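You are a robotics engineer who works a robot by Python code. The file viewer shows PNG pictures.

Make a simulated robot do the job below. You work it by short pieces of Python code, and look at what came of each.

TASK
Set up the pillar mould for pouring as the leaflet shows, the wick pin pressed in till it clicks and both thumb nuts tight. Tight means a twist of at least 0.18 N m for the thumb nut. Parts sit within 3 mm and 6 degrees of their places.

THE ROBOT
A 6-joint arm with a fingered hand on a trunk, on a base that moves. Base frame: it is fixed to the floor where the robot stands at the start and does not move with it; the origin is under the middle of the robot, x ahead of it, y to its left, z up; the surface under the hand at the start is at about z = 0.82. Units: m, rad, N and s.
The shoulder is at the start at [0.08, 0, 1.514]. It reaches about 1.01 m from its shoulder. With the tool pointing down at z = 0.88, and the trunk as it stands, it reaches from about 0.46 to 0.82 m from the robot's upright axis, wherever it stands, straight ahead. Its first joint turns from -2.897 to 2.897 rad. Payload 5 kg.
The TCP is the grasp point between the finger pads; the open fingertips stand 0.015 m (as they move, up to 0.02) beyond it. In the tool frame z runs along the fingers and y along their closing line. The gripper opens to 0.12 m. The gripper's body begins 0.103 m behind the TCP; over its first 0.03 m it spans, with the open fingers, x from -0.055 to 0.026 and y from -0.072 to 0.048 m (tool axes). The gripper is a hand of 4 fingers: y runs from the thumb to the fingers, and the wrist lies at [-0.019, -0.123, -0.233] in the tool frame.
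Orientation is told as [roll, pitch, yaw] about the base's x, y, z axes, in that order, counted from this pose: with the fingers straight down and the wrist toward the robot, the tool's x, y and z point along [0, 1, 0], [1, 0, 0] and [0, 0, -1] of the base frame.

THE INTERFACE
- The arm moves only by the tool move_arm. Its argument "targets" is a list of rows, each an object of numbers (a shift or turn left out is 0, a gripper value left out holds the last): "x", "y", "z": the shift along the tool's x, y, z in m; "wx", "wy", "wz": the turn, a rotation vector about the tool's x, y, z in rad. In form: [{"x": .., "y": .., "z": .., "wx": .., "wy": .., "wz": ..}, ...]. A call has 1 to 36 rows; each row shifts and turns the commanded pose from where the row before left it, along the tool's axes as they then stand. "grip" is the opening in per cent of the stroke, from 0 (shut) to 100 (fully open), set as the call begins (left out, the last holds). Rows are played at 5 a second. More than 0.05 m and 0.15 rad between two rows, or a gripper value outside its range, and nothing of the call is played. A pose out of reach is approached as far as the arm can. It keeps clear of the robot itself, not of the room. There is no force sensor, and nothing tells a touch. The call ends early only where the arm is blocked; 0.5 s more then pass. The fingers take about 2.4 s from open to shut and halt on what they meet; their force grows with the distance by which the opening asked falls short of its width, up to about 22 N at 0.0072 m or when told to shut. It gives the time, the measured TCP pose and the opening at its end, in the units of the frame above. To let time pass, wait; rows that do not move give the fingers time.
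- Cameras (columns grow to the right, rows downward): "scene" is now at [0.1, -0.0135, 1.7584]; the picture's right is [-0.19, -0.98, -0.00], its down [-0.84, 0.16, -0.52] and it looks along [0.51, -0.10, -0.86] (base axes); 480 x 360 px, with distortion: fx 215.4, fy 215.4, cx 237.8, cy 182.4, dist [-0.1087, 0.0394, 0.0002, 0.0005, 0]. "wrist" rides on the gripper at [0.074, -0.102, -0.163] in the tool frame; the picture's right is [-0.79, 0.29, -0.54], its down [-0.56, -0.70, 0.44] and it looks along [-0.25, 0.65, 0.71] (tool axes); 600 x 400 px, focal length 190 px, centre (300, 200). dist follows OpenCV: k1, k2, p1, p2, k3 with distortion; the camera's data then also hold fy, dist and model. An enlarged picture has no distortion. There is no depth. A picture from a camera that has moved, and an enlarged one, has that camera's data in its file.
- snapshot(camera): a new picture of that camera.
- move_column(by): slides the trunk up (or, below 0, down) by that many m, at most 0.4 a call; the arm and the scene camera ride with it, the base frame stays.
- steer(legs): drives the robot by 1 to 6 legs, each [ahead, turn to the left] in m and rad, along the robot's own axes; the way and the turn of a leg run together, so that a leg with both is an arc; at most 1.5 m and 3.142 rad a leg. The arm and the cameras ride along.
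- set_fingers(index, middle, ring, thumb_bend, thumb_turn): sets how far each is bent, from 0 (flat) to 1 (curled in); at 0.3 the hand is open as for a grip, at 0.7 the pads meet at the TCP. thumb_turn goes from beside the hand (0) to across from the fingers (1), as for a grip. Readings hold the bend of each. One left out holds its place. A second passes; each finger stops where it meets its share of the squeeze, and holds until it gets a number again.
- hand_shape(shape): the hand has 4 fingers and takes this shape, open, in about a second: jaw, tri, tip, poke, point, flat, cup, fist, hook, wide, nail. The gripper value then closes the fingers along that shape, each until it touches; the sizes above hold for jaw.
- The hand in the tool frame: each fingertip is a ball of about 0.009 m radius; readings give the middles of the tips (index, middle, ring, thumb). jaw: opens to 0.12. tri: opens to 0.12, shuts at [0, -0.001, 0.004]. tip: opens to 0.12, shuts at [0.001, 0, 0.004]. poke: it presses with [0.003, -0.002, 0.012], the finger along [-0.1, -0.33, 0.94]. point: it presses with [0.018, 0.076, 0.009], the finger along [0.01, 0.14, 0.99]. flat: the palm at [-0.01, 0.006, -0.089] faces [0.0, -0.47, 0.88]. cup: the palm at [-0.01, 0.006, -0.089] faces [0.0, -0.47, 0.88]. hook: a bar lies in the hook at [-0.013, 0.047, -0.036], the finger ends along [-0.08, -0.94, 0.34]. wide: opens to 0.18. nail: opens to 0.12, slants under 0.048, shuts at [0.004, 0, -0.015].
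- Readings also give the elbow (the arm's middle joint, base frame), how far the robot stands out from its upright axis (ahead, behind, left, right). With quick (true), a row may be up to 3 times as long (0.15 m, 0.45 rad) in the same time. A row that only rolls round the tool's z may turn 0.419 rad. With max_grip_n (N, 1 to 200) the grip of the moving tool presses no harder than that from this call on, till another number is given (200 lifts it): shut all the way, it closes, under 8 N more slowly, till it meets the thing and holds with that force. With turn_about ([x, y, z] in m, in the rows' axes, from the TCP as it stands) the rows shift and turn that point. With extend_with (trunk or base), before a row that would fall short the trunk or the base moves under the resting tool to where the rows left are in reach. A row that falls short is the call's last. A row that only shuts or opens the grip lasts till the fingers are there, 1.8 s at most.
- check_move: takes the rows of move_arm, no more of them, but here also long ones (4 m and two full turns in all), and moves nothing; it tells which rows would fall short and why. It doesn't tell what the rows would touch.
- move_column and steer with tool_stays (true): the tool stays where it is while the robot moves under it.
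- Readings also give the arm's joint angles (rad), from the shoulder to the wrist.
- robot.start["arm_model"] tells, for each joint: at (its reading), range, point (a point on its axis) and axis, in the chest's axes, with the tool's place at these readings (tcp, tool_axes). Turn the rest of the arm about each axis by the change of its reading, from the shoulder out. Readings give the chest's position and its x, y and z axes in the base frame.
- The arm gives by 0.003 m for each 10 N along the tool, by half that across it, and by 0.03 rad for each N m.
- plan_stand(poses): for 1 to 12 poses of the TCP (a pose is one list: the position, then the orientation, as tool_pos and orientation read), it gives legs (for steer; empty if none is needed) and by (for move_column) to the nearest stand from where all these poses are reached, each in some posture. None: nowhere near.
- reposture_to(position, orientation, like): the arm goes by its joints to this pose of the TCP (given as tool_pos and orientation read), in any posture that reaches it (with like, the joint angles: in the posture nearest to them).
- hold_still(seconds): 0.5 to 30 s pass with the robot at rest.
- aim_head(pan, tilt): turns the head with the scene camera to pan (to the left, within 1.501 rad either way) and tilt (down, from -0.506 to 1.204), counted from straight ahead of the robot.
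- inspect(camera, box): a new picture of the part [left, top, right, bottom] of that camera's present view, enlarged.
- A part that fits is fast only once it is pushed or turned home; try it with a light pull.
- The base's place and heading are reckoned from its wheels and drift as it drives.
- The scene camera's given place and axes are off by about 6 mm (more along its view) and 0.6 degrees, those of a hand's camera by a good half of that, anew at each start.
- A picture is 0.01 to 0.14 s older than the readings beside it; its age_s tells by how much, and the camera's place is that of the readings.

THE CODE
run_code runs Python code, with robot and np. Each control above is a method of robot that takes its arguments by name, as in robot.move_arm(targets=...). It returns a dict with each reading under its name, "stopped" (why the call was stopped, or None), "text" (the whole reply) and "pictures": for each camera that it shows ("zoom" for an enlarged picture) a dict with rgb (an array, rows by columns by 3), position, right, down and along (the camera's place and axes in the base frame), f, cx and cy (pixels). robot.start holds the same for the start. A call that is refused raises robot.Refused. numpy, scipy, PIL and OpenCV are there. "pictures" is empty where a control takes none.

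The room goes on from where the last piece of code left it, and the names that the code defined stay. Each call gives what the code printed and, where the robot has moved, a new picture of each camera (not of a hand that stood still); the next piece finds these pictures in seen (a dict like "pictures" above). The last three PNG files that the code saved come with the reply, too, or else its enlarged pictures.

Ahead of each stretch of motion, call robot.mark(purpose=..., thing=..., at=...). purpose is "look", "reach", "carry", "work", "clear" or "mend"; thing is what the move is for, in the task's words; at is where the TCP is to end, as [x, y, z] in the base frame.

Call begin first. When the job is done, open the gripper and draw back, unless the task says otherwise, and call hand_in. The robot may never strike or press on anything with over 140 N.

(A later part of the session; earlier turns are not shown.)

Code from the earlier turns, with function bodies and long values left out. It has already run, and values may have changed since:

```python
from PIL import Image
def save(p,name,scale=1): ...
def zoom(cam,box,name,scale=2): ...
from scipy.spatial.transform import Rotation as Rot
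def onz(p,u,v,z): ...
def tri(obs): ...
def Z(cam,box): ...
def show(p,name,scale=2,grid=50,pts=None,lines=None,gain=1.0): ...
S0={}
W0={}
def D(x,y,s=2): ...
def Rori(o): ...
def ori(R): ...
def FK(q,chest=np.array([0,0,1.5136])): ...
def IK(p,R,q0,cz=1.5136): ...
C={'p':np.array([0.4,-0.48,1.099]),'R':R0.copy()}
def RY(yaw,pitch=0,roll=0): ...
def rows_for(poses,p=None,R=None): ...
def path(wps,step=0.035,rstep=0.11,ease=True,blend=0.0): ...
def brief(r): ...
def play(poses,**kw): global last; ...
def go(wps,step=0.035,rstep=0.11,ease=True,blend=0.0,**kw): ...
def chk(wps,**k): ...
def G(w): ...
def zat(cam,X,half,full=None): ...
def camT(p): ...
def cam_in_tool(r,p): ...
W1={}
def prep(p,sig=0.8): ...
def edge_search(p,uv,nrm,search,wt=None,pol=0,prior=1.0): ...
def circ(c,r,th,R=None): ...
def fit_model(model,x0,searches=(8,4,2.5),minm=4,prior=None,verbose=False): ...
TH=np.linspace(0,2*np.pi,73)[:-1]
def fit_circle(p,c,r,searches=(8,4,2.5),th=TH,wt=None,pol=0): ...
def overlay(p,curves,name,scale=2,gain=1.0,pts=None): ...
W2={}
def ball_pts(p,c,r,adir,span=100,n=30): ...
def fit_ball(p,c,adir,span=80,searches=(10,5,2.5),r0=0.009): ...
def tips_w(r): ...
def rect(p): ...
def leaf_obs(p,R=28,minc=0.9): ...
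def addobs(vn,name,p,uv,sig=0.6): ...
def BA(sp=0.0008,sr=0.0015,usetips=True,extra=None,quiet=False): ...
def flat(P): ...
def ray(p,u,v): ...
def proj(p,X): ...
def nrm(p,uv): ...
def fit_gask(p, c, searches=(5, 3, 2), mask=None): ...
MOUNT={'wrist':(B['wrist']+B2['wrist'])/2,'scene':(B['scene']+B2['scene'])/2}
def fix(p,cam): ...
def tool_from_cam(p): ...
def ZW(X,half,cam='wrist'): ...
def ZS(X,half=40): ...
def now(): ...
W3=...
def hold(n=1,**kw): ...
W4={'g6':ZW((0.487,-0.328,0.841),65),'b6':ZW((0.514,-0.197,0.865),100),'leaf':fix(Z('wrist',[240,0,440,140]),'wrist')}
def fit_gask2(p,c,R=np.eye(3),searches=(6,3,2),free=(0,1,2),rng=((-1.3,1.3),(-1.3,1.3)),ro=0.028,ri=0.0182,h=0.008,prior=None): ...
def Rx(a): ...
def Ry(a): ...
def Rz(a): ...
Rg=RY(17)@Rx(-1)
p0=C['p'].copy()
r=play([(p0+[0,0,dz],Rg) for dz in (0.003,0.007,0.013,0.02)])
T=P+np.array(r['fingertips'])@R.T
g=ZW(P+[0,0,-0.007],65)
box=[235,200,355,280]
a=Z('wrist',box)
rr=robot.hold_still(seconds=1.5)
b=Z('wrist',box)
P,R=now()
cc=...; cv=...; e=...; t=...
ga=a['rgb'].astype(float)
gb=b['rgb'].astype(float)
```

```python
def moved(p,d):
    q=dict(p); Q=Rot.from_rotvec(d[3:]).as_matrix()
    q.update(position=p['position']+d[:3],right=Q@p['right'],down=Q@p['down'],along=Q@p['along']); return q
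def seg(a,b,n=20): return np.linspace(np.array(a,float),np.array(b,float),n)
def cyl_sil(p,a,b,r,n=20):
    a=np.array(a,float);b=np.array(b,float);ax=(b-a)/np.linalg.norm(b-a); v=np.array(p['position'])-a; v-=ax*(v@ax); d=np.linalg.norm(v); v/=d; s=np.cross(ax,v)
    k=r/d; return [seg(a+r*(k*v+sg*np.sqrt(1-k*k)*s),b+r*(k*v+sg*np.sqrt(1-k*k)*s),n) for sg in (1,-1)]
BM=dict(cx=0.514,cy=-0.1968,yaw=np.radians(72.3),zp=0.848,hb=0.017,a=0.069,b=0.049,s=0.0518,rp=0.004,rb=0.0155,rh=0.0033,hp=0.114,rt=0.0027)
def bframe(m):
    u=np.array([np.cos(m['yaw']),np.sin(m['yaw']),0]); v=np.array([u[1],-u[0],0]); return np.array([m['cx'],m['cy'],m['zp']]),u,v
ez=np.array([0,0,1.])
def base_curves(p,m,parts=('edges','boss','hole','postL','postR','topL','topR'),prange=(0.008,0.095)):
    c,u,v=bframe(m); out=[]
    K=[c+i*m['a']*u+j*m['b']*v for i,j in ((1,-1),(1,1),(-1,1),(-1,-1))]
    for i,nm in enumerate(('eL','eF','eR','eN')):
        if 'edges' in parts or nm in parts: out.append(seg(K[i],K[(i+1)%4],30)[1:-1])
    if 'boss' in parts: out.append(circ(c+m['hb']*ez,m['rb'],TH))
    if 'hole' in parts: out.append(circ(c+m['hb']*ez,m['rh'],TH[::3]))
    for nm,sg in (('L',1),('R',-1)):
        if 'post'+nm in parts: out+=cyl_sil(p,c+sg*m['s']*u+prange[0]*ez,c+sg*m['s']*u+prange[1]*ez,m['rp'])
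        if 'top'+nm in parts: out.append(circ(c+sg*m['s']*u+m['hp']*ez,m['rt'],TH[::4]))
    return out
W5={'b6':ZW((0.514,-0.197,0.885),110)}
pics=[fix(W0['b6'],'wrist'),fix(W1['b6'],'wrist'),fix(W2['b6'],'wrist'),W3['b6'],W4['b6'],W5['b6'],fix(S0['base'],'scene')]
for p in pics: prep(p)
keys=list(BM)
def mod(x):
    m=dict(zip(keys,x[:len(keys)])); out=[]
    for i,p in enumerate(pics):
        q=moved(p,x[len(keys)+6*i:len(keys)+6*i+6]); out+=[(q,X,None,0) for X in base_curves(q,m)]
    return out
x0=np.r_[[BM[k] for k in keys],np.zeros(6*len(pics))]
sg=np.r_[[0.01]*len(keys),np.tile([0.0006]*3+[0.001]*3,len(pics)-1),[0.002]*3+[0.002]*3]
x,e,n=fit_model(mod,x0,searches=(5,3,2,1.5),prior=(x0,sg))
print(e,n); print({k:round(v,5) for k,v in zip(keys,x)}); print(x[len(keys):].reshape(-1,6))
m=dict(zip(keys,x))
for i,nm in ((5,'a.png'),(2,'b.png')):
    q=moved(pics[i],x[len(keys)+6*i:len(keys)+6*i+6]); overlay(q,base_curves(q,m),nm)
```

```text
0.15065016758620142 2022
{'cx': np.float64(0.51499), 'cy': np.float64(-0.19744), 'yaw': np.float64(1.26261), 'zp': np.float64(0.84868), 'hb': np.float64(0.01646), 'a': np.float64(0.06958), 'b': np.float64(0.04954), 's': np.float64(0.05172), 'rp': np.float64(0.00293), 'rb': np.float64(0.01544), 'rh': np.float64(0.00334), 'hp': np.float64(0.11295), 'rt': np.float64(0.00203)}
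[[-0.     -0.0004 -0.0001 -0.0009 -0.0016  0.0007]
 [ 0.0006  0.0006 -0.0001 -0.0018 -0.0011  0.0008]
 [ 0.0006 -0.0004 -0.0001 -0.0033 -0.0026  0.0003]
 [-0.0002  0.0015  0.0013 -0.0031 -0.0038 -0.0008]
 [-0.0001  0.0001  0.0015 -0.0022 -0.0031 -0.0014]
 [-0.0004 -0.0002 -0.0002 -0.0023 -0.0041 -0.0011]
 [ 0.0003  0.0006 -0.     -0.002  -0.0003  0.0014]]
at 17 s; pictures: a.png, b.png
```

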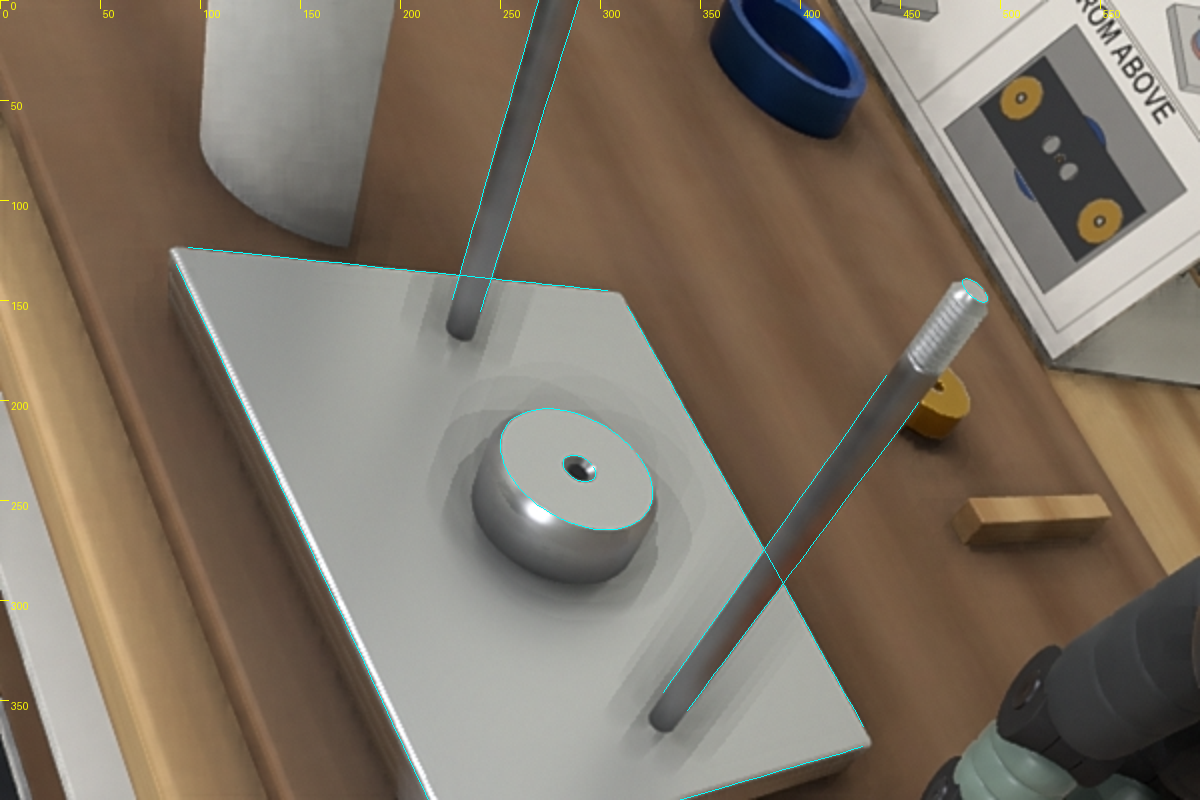

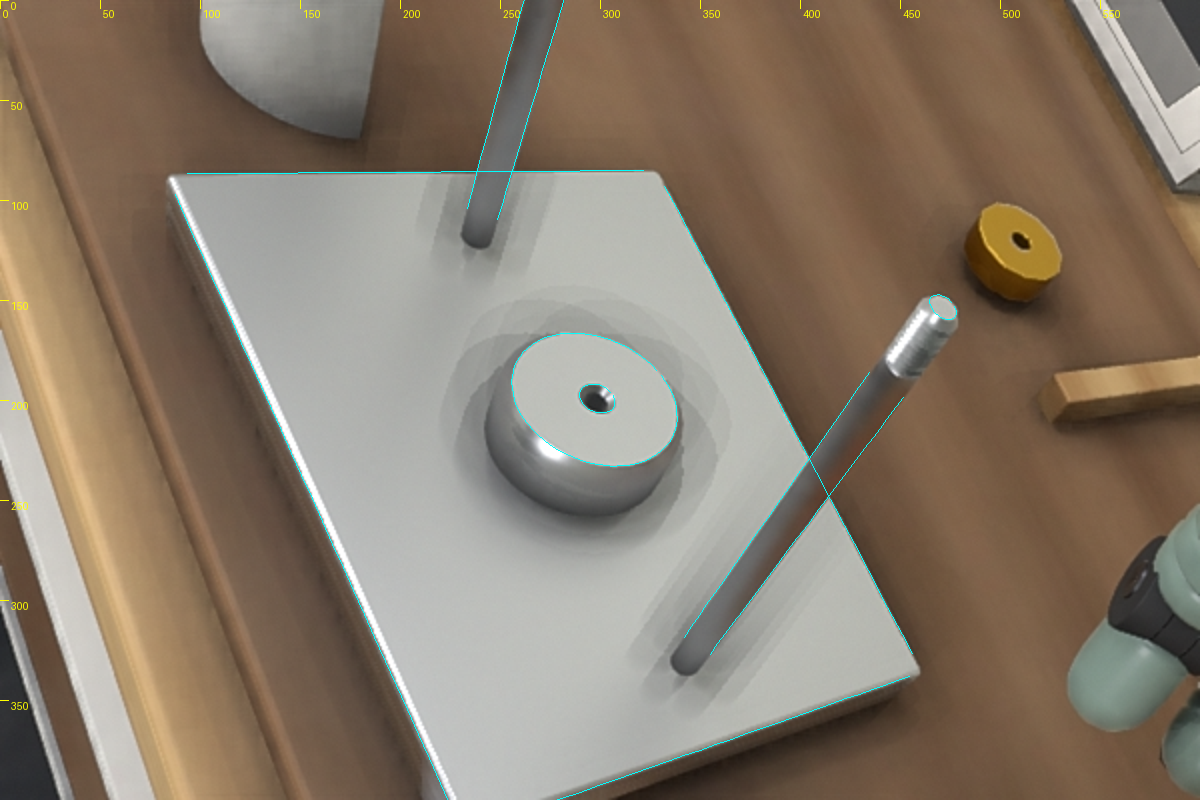

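```python
# joint refit with a common wrist-mount rotation
wp=pics[:6]
def remount(p,d):
    q=dict(p); c,M=camT(p); M2=M@Rot.from_rotvec(d[3:]).as_matrix(); q.update(position=c+M@d[:3],right=M2[:,0],down=M2[:,1],along=M2[:,2]); return q
nk=len(keys)
def mod(x):
    m=dict(zip(keys,x[:nk])); out=[]
    for i,p in enumerate(wp):
        w=x[nk:nk+3]; d=np.r_[-np.cross(w,[0,0.04,0.2]),w]   # keep the fingertips where they are seen
        q=moved(remount(p,d),x[nk+3+6*i:nk+9+6*i]); out+=[(q,X,None,0) for X in base_curves(q,m)]
    return out
x0=np.r_[x[:nk],np.zeros(3+6*len(wp))]
sg=np.r_[[0.01]*nk,[0.005]*3,np.tile([0.0006]*3+[0.0008]*3,len(wp))]
x2,e,n=fit_model(mod,x0,searches=(5,3,2,1.5),prior=(x0,sg))
print(e,n); print({k:round(float(v),5) for k,v in zip(keys,x2)}); print(x2[nk:nk+3]); print(x2[nk+3:].reshape(-1,6))
BM=dict(zip(keys,x2[:nk])); w=x2[nk:nk+3]; MOUNT['wrist']=MOUNT['wrist']+np.r_[-np.cross(w,[0,0.04,0.2]),w]; print(MOUNT)
def reg(ps,parts=('edges','boss','hole','postL','postR'),searches=(6,3,2,1.5),extra=None,sp=0.001,sr=0.0015,**kw):
    if isinstance(ps,dict): ps=[ps]
    for p in ps: prep(p)
    def mod(x):
        out=[]
        for p in ps:
            q=moved(p,x); out+=[(q,X,None,0) for X in base_curves(q,BM,parts,**kw)+(extra(q) if extra else [])]
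        return out
    x,e,n=fit_model(mod,np.zeros(6),searches,prior=(np.zeros(6),np.array([sp]*3+[sr]*3)))
    print(' reg',(x*1000).round(2),round(e,2),n); return x
bc,bu,bv=bframe(BM)
Rg2=Rot.from_rotvec([-0.0188,0.026,0]).as_matrix()@Rg
tg=np.array([0,-0.003,0.0093])
goal=bc+[0,0,0.008]-Rg2@tg; print(goal)
p0=C['p'].copy()
r=go([((p0[0],p0[1],0.995),Rg),((goal[0],goal[1],0.995),Rg2),((goal[0],goal[1],0.935),Rg2)],step=0.022,blend=0.015)
P,R=now()
g=ZW(P+[0,0,-0.007],65); b=ZW(bc+[0,0,0.03],150)
d=reg(b,parts=('eL','eN','boss','hole','postL','postR'));q=moved(b,d)
cc,t,e,cv=fit_gask2(moved(g,d),P+R@tg,searches=(6,3,2),free=(0,1,2,3,4)); print(cc,t,e,R.T@(cc-P),cc-bc)
overlay(q,base_curves(q,BM)+cv,'a.png')
s=ZS(bc+[0,0,0.06],45); show(s,'b.png')
```

```text
0.15245507593105623 1697
{'cx': 0.51458, 'cy': -0.19701, 'yaw': 1.26238, 'zp': 0.84831, 'hb': 0.01646, 'a': 0.06958, 'b': 0.04953, 's': 0.05171, 'rp': 0.00293, 'rb': 0.01543, 'rh': 0.00335, 'hp': 0.11291, 'rt': 0.00201}
[ 0.0006  0.0037 -0.0012]
[[-0.0002 -0.0004 -0.0001  0.0023  0.0005  0.0009]
 [ 0.0006  0.0007 -0.0001  0.0004  0.0016  0.0008]
 [ 0.0006 -0.0003 -0.0001 -0.0009  0.0001  0.0004]
 [-0.0001  0.0015  0.0014 -0.0005 -0.0007 -0.0005]
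 [-0.0001  0.0002  0.0015  0.0002 -0.0002 -0.0012]
 [-0.0003 -0.0001 -0.0002  0.0001 -0.0011 -0.0008]]
{'wrist': array([-0.003 , -0.0008,  0.0026,  0.0026,  0.0024, -0.0068]), 'scene': array([-0.0001, -0.0013, -0.0017, -0.0094, -0.0021, -0.0036])}
[ 0.5175 -0.196   0.8656]
t 20.9 stopped None 
 pos [ 0.5188 -0.1954  0.9359] cmd [ 0.5175 -0.196   0.935 ] ori [-0.29  0.8  17.13] cmd [-0.59  0.74 17.  ] 
 w 0.045 bend [0.57, 0.57, 1.0, 0.53, 1.0] q [0.646, 0.089, 0.0, 1.765, 0.499, -1.457, -0.902] chest [-0.0006, -0.0004, 1.513] 
 tips [[0.0106, 0.0285, 0.005], [-0.0114, 0.0276, 0.0055], [-0.0331, -0.0075, -0.0735], [0.0001, -0.0385, 0.0041]]
 true~ [ 0.5193 -0.1966  0.9356] [-0.35  0.69 17.1 ]  err [ 1.73   -0.6321  0.64  ]
 reg [-1.04  0.87 -0.88 -0.21  0.51 -0.12] 0.25 186
[ 0.5156 -0.197   0.9248] [ 0.0059 -0.0193] 0.5252538245817028 [ 0.0008 -0.0034  0.0109] [0.0011 0.0001 0.0765]
at 21 s; pictures: scene, wrist, a.png, b.png
```

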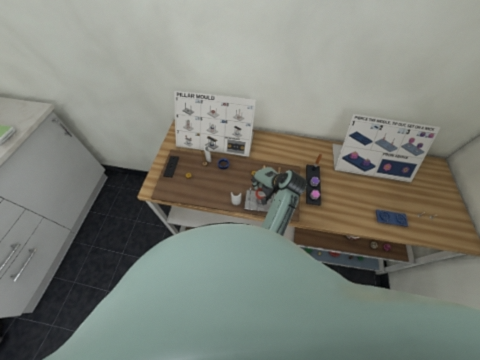

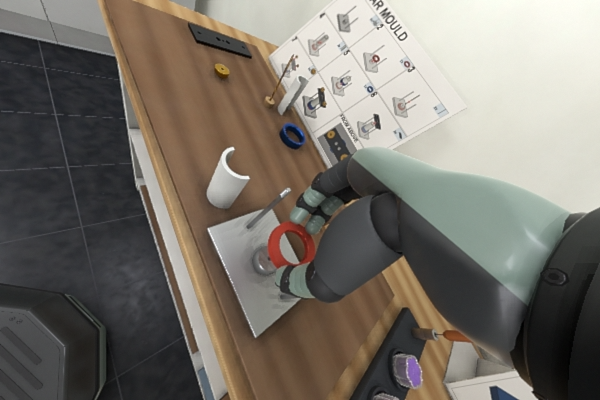

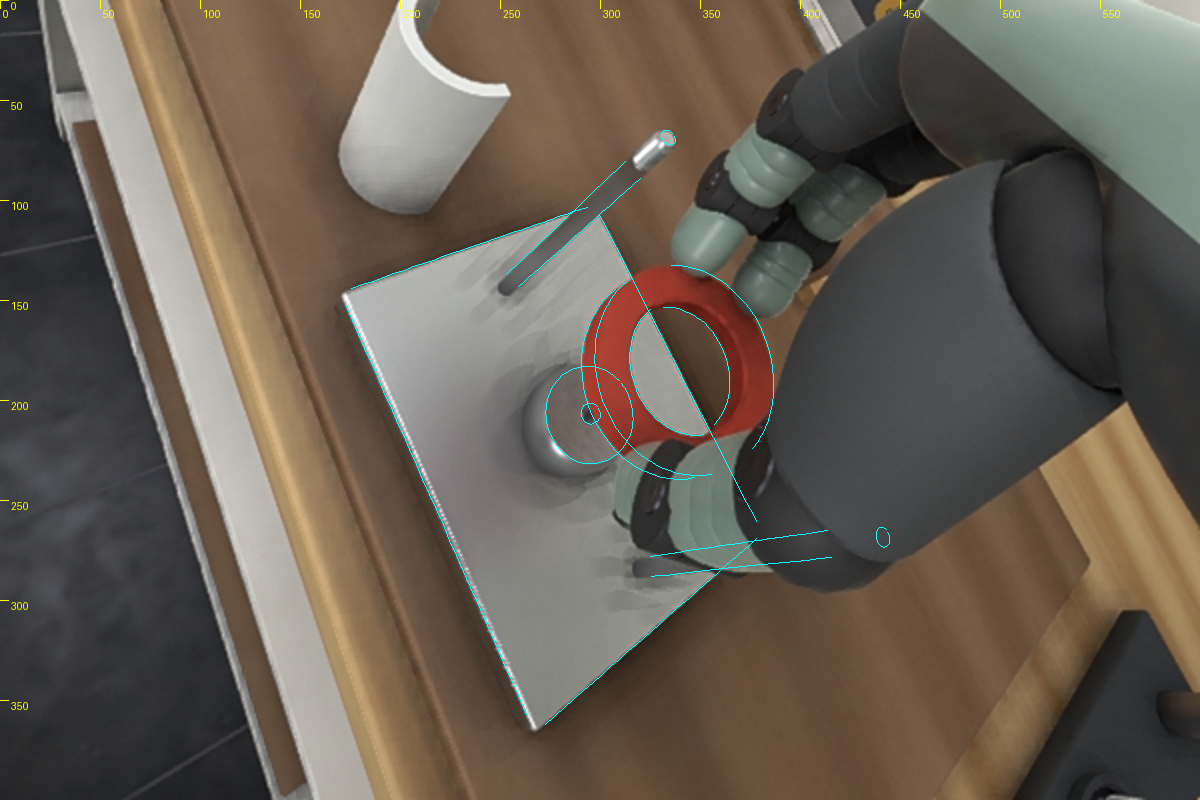

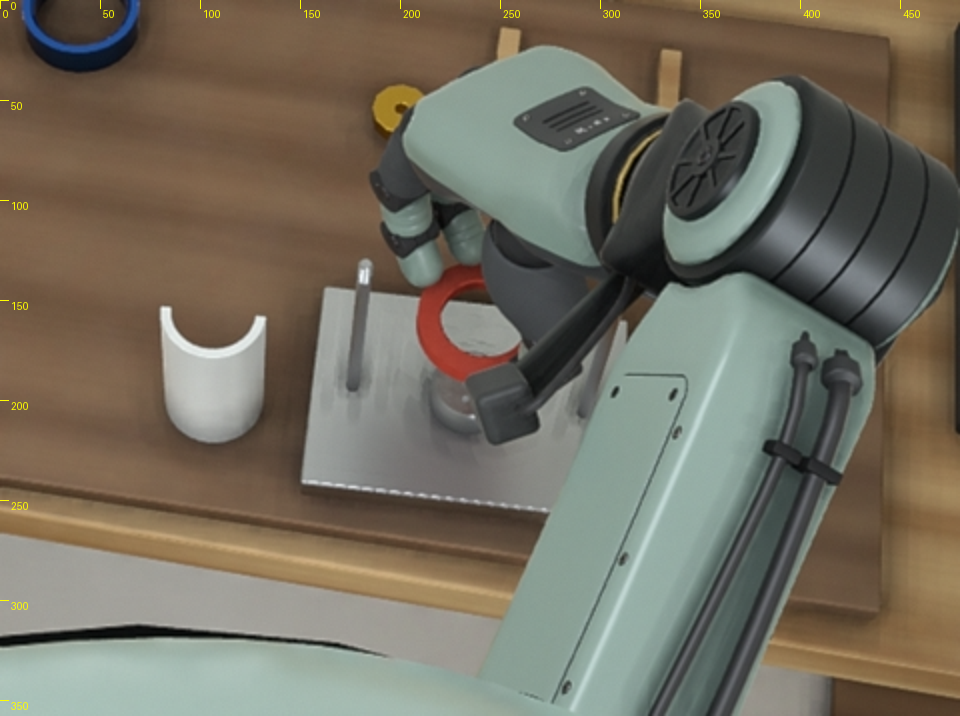

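```python
Rg3=Rot.from_rotvec([-0.004,0.012,0]).as_matrix()@Rg2
r=go([(C['p']+[-0.001,0,-0.049],Rg3)],step=0.015)
P,R=now()
g=ZW(P+[0,0,-0.012],65); b=ZW(bc+[0,0,0.03],160)
d=reg(b,parts=('eL','eN','postL','topL'));q=moved(b,d)
cc,t,e,cv=fit_gask2(moved(g,d),P+d[:3]+R@[0,-0.003,0.0098],searches=(6,3,2),free=(0,1,2,3,4)); print(cc,t,e,R.T@(cc-P-d[:3]),cc-bc)
overlay(q,base_curves(q,BM)+cv,'a.png')
q=moved(g,d);overlay(q,base_curves(q,BM)+cv,'b.png',gain=1.3)
```

```text
t 22.3 stopped None 
 pos [ 0.5152 -0.1969  0.8857] cmd [ 0.5165 -0.196   0.886 ] ori [-0.4   1.38 17.07] cmd [-0.61  1.46 17.  ] 
 w 0.045 bend [0.57, 0.57, 1.0, 0.53, 1.0] q [0.644, 0.077, 0.0, 1.639, 0.501, -1.342, -0.967] chest [-0.0005, -0.0005, 1.513] 
 tips [[0.0106, 0.0285, 0.005], [-0.0114, 0.0276, 0.0055], [-0.0331, -0.0075, -0.0735], [0.0001, -0.0385, 0.0041]]
 true~ [ 0.5152 -0.1975  0.8849] [-0.38  1.26 17.02]  err [-1.3391 -1.4535 -1.0948]
 reg [0.52 0.62 1.09 1.2  0.12 1.93] 0.14 116
[ 0.513  -0.1975  0.8764] [-0.0013 -0.0029] 0.3293728020054569 [ 0.0002 -0.0026  0.0096] [-0.0016 -0.0005  0.0281]
at 22 s; pictures: scene, wrist, a.png, b.png
```

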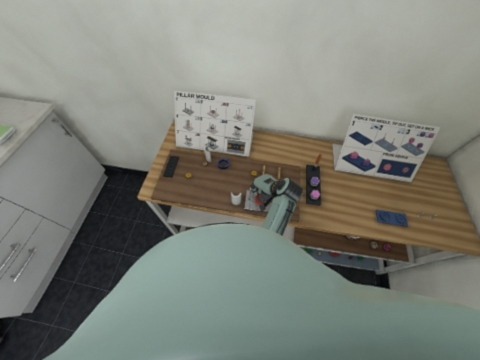

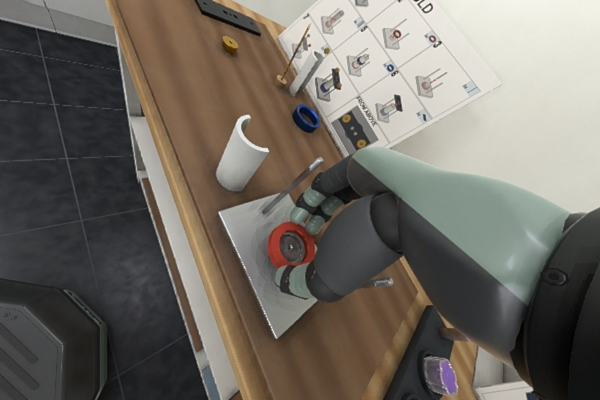

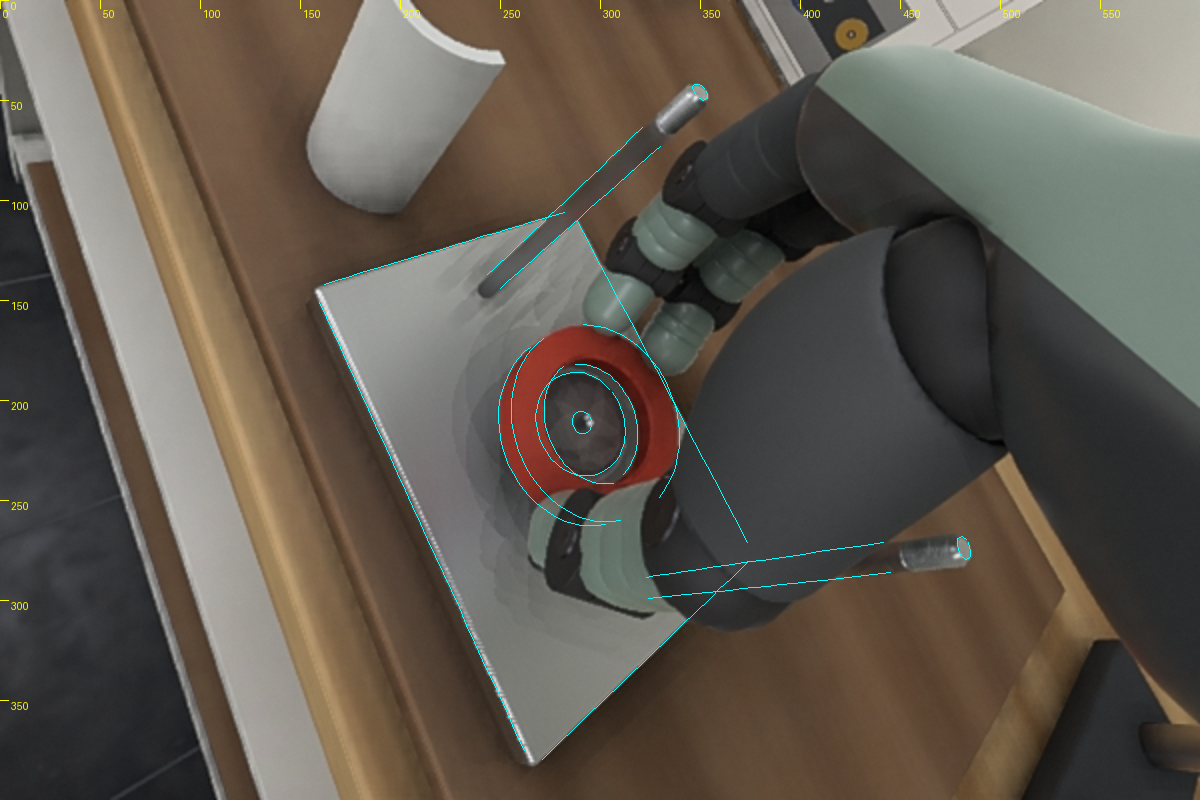

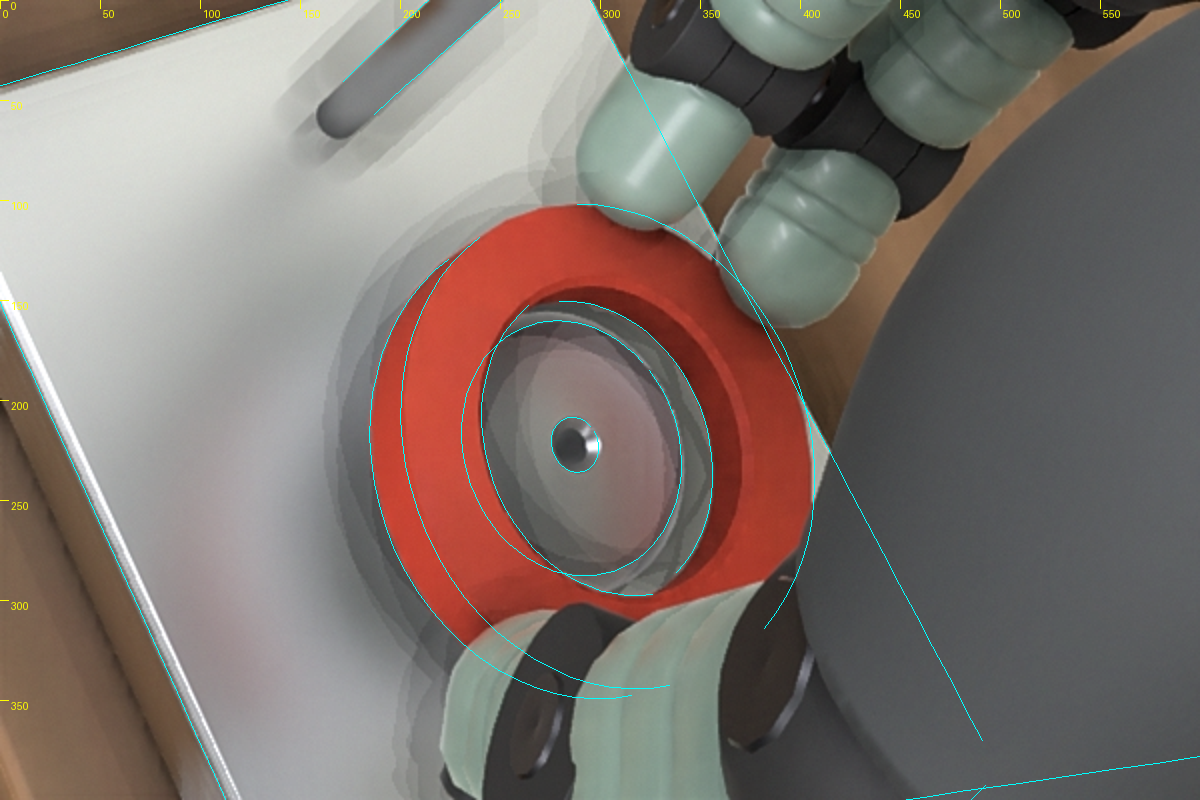

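```python
p0=C['p']+[0.0013,0.0005,0]
r=play([(p0+[0,0,-dz],Rg3) for dz in (0.001,0.004,0.008,0.012,0.016,0.019,0.0205)])
P,R=now()
g=ZW(P+[0,0,-0.012],65); b=ZW(bc+[0,0,0.03],170)
d=reg(b,parts=('eL','eN','postL','topL','hole'));q=moved(b,d)
cc,t,e,cv=fit_gask2(moved(g,d),P+d[:3]+R@[0,-0.003,0.0098],searches=(6,3,2),free=(0,1,2,3,4)); print(cc,t,e,R.T@(cc-P-d[:3]),cc-bc)
overlay(q,base_curves(q,BM)+cv,'a.png')
q=moved(g,d);overlay(q,[],'b.png',gain=1.3)
```

```text
t 23.9 stopped None 
 pos [ 0.5172 -0.1943  0.8667] cmd [ 0.5178 -0.1955  0.8655] ori [-0.4   1.32 17.07] cmd [-0.61  1.46 17.  ] 
 w 0.0463 bend [0.57, 0.58, 1.0, 0.55, 1.0] q [0.641, 0.082, 0.0, 1.576, 0.508, -1.29, -0.993] chest [-0.0004, -0.0004, 1.5129] 
 tips [[0.0113, 0.0278, 0.005], [-0.0115, 0.028, 0.0038], [-0.0336, -0.0065, -0.0747], [-0.0001, -0.0378, 0.003]]
 true~ [ 0.5189 -0.198   0.8664] [-0.39  1.23 17.14]  err [ 1.0353 -2.5152  0.8525]
 reg [0.24 1.45 0.72 0.94 3.66 0.54] 0.15 142
[ 0.5154 -0.1974  0.8578] [-0.0062  0.0234] 0.3496354525799488 [ 0.0004 -0.0036  0.0093] [ 0.0009 -0.0004  0.0095]
at 24 s; pictures: scene, wrist, a.png, b.png
```

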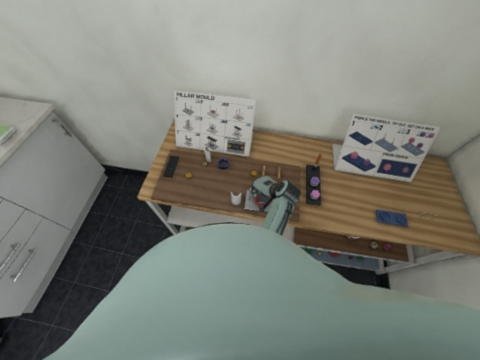

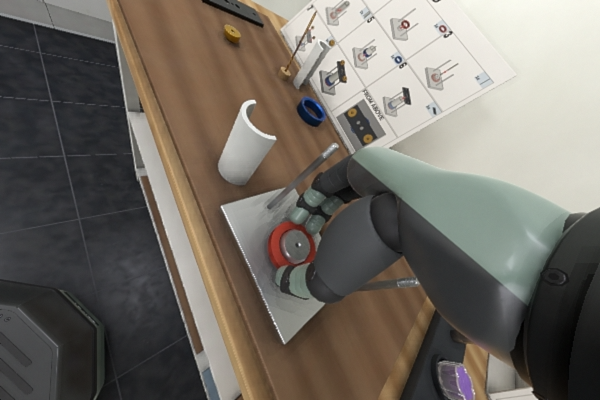

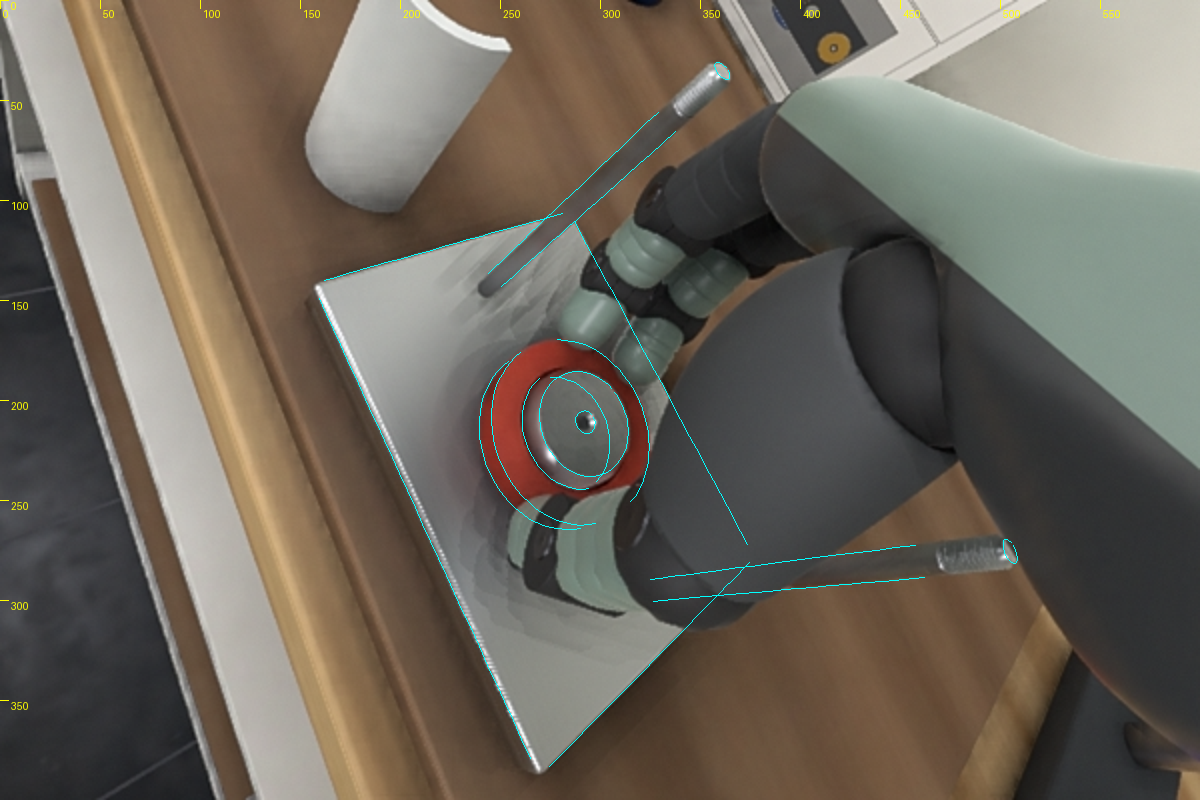

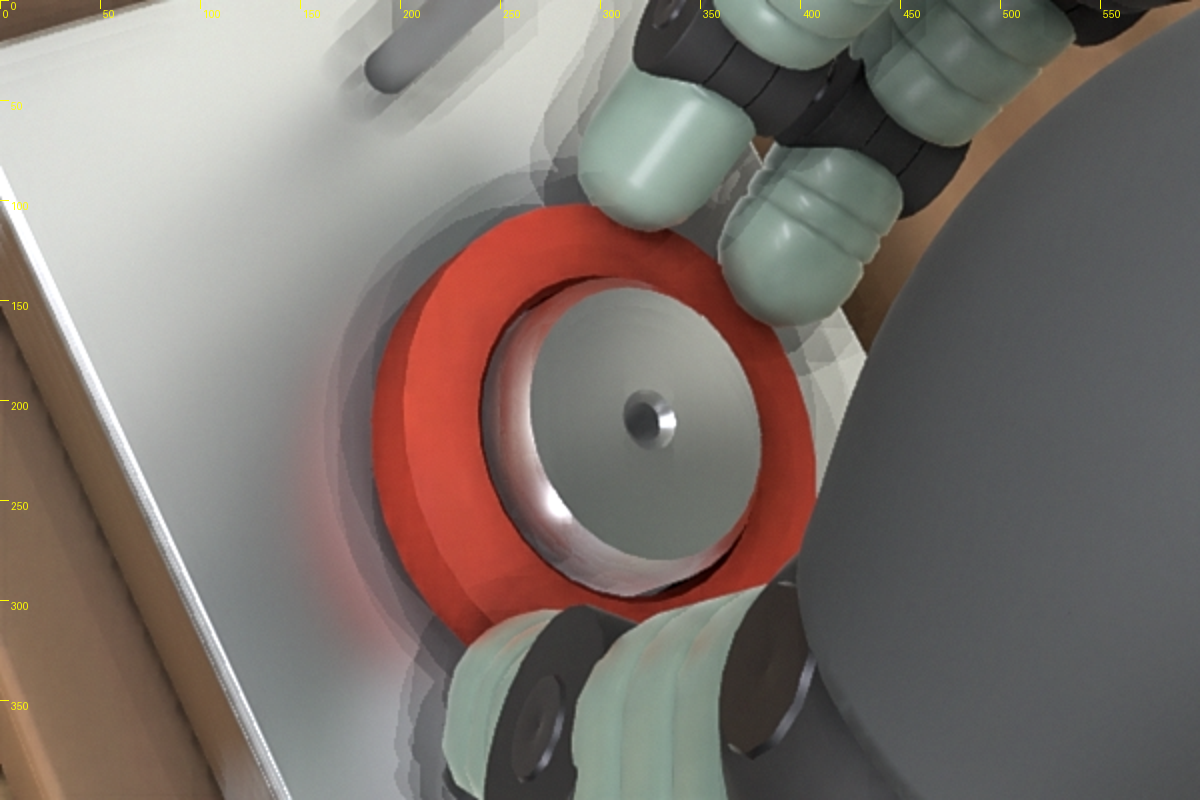

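```python
r=play([(C['p']+[-0.0005,0,-0.0017],Rg3)])
robot.mark(purpose='clear',thing='red gasket',at=[0.517,-0.196,1.0])
r=hold(1,grip=G(0.066))
p0=C['p'].copy()
r=go([((p0[0],p0[1],0.995),RY(17))],step=0.028)
P,R=now()
b=ZW(bc+[0,0,0.02],90)
d=reg(b,parts=('edges','boss','postL','hole'));q=moved(b,d)
cc,t,e,cv=fit_gask2(q,bc+[0,0,0.008],searches=(4,3,2),free=(0,1,2),rng=((-1.3,1.3),(0.8,1.5))); print(cc,t,e,cc-bc)
overlay(q,[circ(bc+[0,0,0.008],0.028,TH),circ(bc,0.028,TH)],'a.png')
W6={'b6':b,'d':d,'pin':ZW((0.785,0.03,0.89),50),'sh1':ZW((0.535,-0.085,0.88),55),'plate':ZW((0.79,0.19,0.84),60),'col':ZW((0.756,-0.058,0.85),50)}
show(W6['pin'],'b.png')
```

```text
t 24.3 stopped None 
 pos [ 0.5182 -0.195   0.8646] cmd [ 0.5173 -0.1955  0.8638] ori [-0.4   1.32 17.07] cmd [-0.61  1.46 17.  ] 
 w 0.0466 bend [0.57, 0.58, 1.0, 0.55, 1.0] q [0.642, 0.08, 0.0, 1.573, 0.51, -1.285, -0.997] chest [-0.0003, -0.0004, 1.513] 
 tips [[0.0109, 0.0295, 0.0051], [-0.0115, 0.028, 0.0038], [-0.0336, -0.0065, -0.0747], [-0.0001, -0.0378, 0.003]]
t 25.9 stopped None 
 pos [ 0.517  -0.1958  0.8645] cmd [ 0.5173 -0.1955  0.8638] ori [-0.4   1.38 17.07] cmd [-0.61  1.46 17.  ] 
 w 0.0659 bend [0.48, 0.48, 0.95, 0.48, 1.0] q [0.642, 0.079, 0.0, 1.573, 0.508, -1.285, -0.997] chest [-0.0005, -0.0005, 1.513] 
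 tips [[0.0113, 0.0416, 0.0049], [-0.011, 0.0419, 0.0038], [-0.0322, -0.0082, -0.0662], [-0.0002, -0.0429, 0.003]]
t 27.6 stopped None 
 pos [ 0.5188 -0.1965  0.9939] cmd [ 0.5173 -0.1955  0.995 ] ori [-0.11  0.29 16.96] cmd [ 0.  0. 17.] 
 w 0.066 bend [0.48, 0.48, 0.95, 0.48, 1.0] q [0.653, 0.126, 0.0, 1.895, 0.508, -1.602, -0.824] chest [-0.0004, -0.0005, 1.513] 
 tips [[0.0113, 0.0416, 0.0049], [-0.011, 0.0419, 0.0038], [-0.0322, -0.0082, -0.0662], [-0.0002, -0.0429, 0.003]]
 true~ [ 0.52   -0.1969  0.995 ] [-0.11  0.12 16.98]  err [ 2.6193 -1.4245  0.0307]
 reg [-0.58 -0.28 -0.25 -0.6   2.86  0.58] 0.13 234
[ 0.5149 -0.1973  0.8538] [0. 0.] 0.23323286934555854 [ 0.0003 -0.0003  0.0055]
at 28 s; pictures: scene, wrist, a.png, b.png
```

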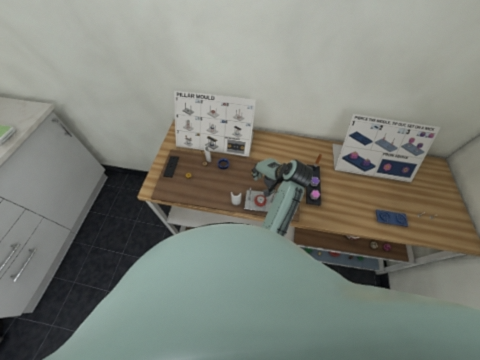

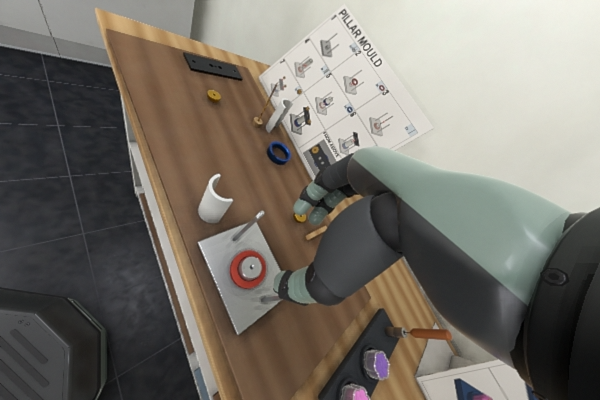

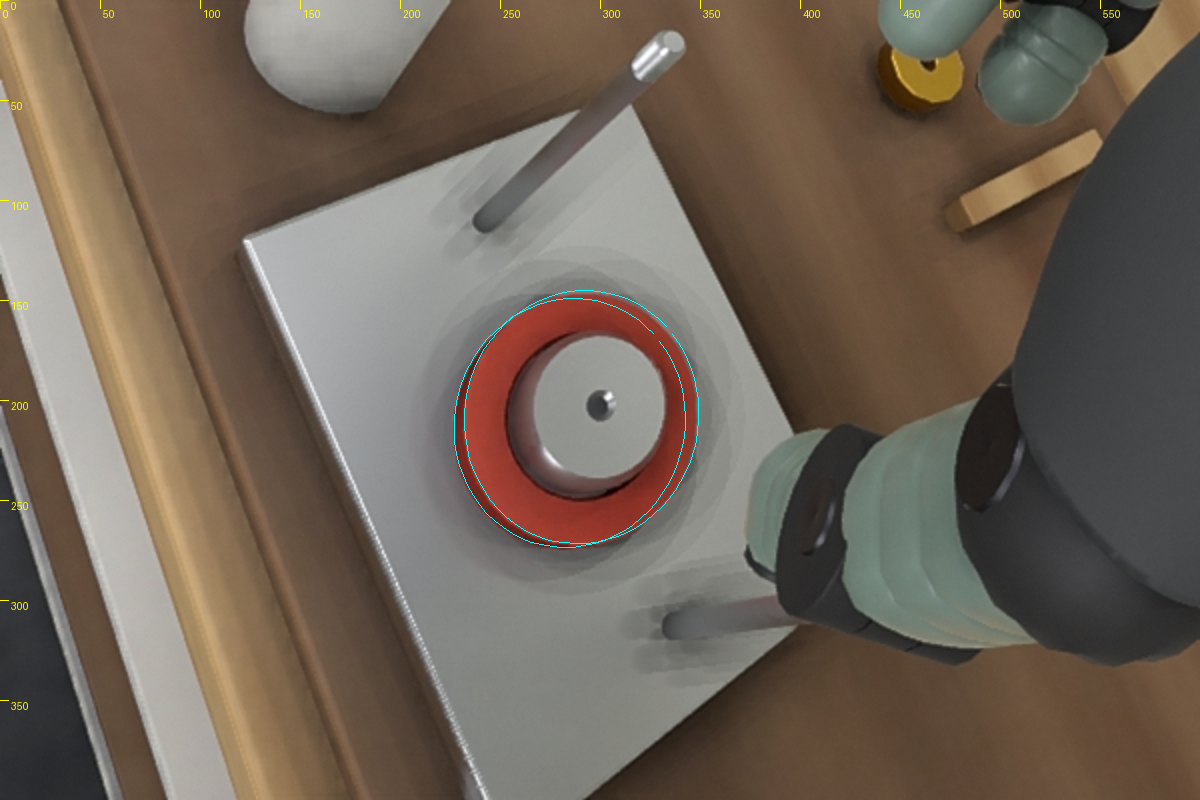

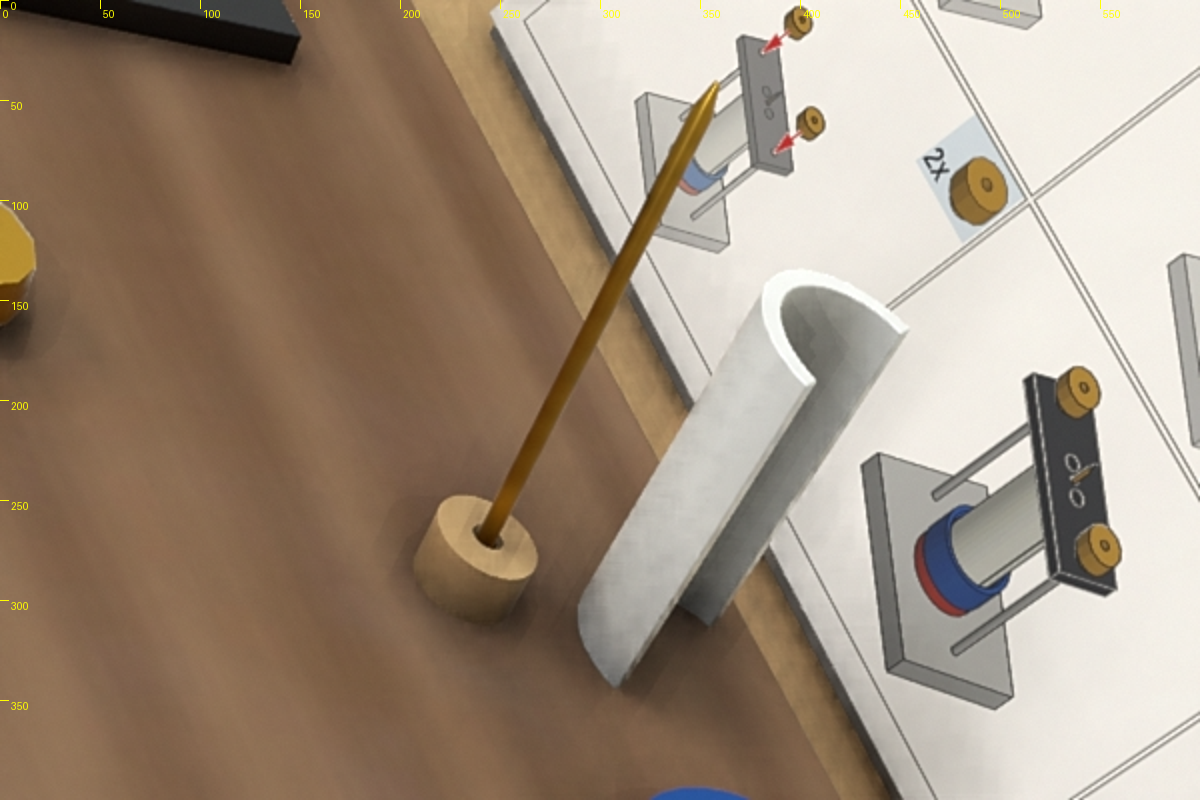

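```python
robot.mark(purpose='reach',thing='wick pin',at=[0.779,0.039,0.934])
rs=robot.hand_shape(shape='tip'); brief(rs)
r=go([((0.779,0.038,0.978),RY(10))],grip=G(0.03),max_grip_n=200)
P,R=now()
W7={'pin':ZW((0.779,0.03,0.89),70),'leaf':fix(Z('wrist',[230,0,560,200]),'wrist'),'plate':ZW((0.79,0.19,0.84),90),'nut2':ZW((0.718,0.127,0.845),50)}
T=P+np.array(r['fingertips'])@R.T
overlay(W7['pin'],[seg((0.7766,0.0365,0.848),(0.78,0.04,0.9505))],'a.png',pts=T)
S7=ZS((0.779,0.03,0.92),40); overlay(S7,[seg((0.7766,0.0365,0.848),(0.78,0.04,0.9505))],'b.png',pts=T)
```

```text
t 28.5 stopped None 
 pos [ 0.5187 -0.1966  0.9934] cmd [ 0.5173 -0.1955  0.995 ] ori [ 0.    0.29 16.96] cmd [ 0.  0. 17.] 
 w 0.1192 bend [0.3, 0.9, 0.95, 0.3, 0.97] q [0.653, 0.126, 0.0, 1.894, 0.508, -1.604, -0.824] chest [-0.0005, -0.0005, 1.513] 
 tips [[-0.0002, 0.0675, 0.0028], [-0.0119, -0.0039, -0.0501], [-0.0322, -0.0082, -0.0662], [0.0006, -0.0696, 0.002]]
t 31.4 stopped None 
 pos [0.7818 0.0387 0.9778] cmd [0.779 0.038 0.978] ori [-0.06  0.17 10.26] cmd [ 0.  0. 10.] 
 w 0.0294 bend [0.59, 0.93, 0.95, 0.6, 1.0] q [0.003, 0.541, 0.0, 1.218, 0.12, -1.127, -0.199] chest [-0.0004, -0.0004, 1.513] 
 tips [[0.0014, 0.0238, 0.0052], [-0.0104, -0.0039, -0.0545], [-0.0322, -0.0082, -0.0662], [0.0006, -0.0248, 0.0038]]
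 true~ [0.781  0.0365 0.9769] [-0.05  0.13 10.25]  err [ 2.0317 -1.4558 -1.065 ]
at 31 s; pictures: scene, wrist, a.png, b.png
```

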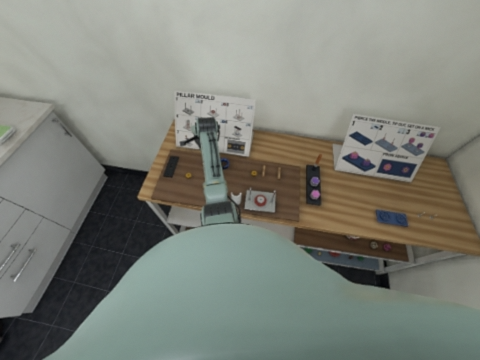

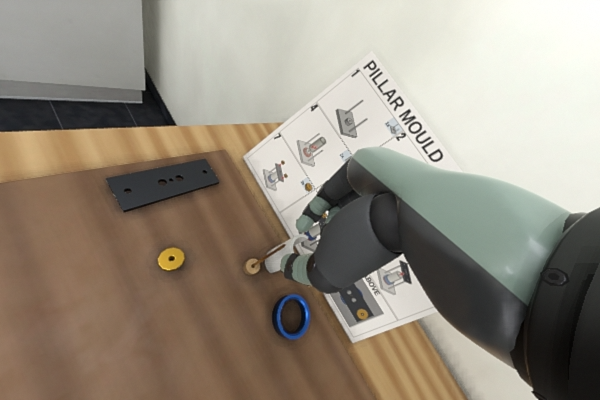

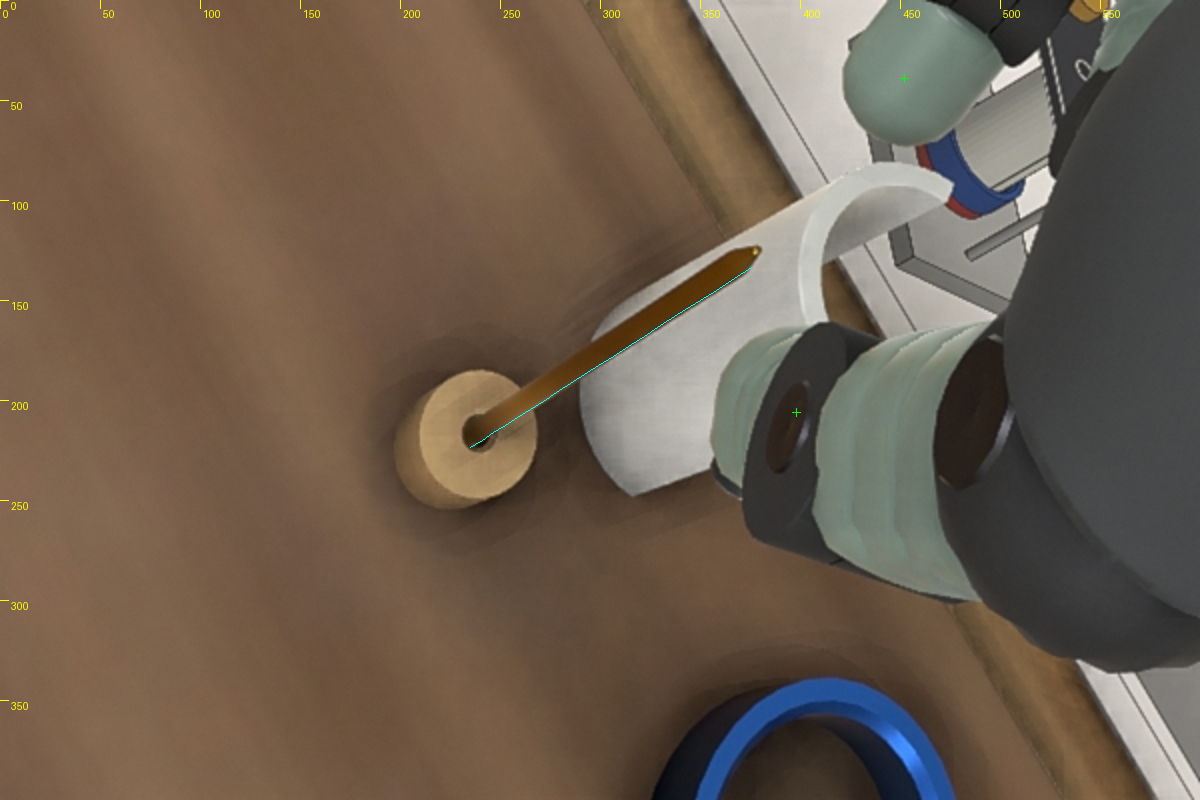

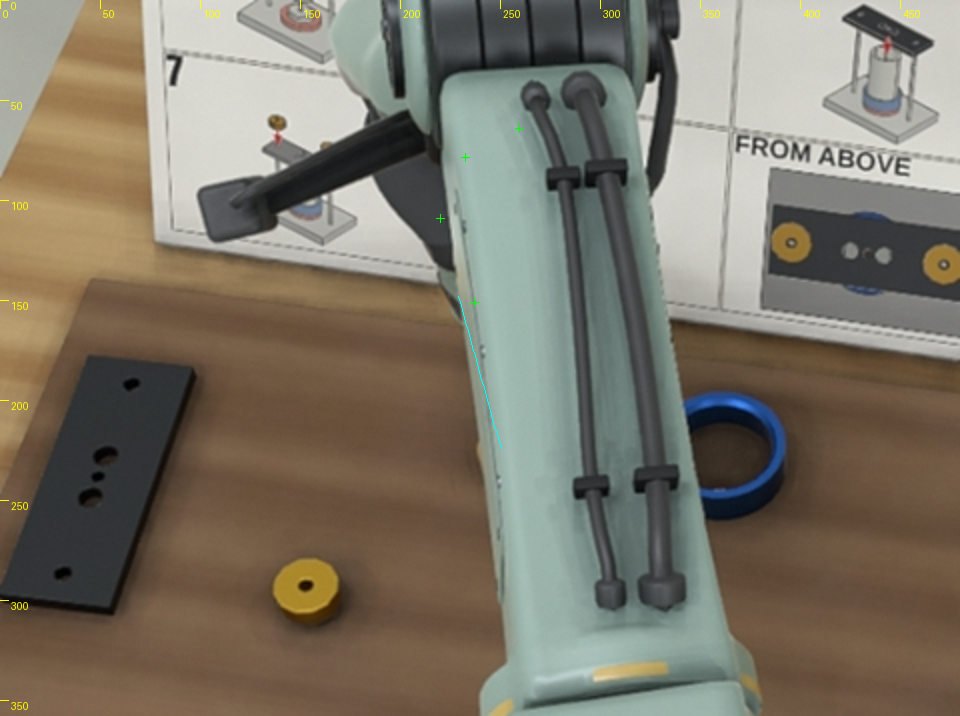

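```python
w6=moved(W6['pin'],W6['d']); s0l=fix(S0['left'],'scene'); w1l=fix(W1['left'],'wrist')
pt,e1=tri([(w6,*D(717,84)),(W7['pin'],*D(757,251)),(s0l,*D(536,177)),(w1l,*D(785,218))]); print('top',pt,e1)
ph,e2=tri([(w6,*D(488,537)),(W7['pin'],*D(479,432)),(s0l,*D(581,341)),(w1l,*D(705,480))]); print('holder',ph,e2)
def mod(x):
    out=[]
    for p in (w6,W7['pin']):
        a=np.array([x[0],x[1],0.855]); b=np.array([x[2],x[3],0.938]); out+=[(p,X,None,0) for X in cyl_sil(p,a,b,x[4])]
    return out
x,e,n=fit_model(mod,[ph[0],ph[1],pt[0],pt[1],0.002],searches=(4,2.5,2)); print(x,e,fit_model.sd)
pa=np.array([x[0],x[1],0.855]); pb=np.array([x[2],x[3],0.938]); pdir=(pb-pa)/np.linalg.norm(pb-pa); print(pdir, np.degrees(np.arccos(pdir[2])))
overlay(W7['pin'],cyl_sil(W7['pin'],pa,pb,x[4]),'a.png',pts=[pt,ph])
W7['col']=ZW((0.756,-0.058,0.85),50)
show(W7['plate'],'b.png',gain=1.3); show(W7['col'],'c.png',gain=1.3)
```

```text
top [0.7819 0.0403 0.9501] [0.0005, 0.0007, 0.0009, 0.0002]
holder [0.7793 0.0367 0.8464] [0.0009, 0.0008, 0.0011, 0.0011]
code28:8: RuntimeWarning: invalid value encountered in sqrt
  k=r/d; return [seg(a+r*(k*v+sg*np.sqrt(1-k*k)*s),b+r*(k*v+sg*np.sqrt(1-k*k)*s),n) for sg in (1,-1)]
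[0.779  0.0379 0.7815 0.0406 0.0018] 0.18735524909123513 [0.0002 0.0001 0.0001 0.0001 0.    ]
[0.0299 0.0322 0.999 ] 2.5184242544189117
at 31 s; pictures: a.png, b.png, c.png
```

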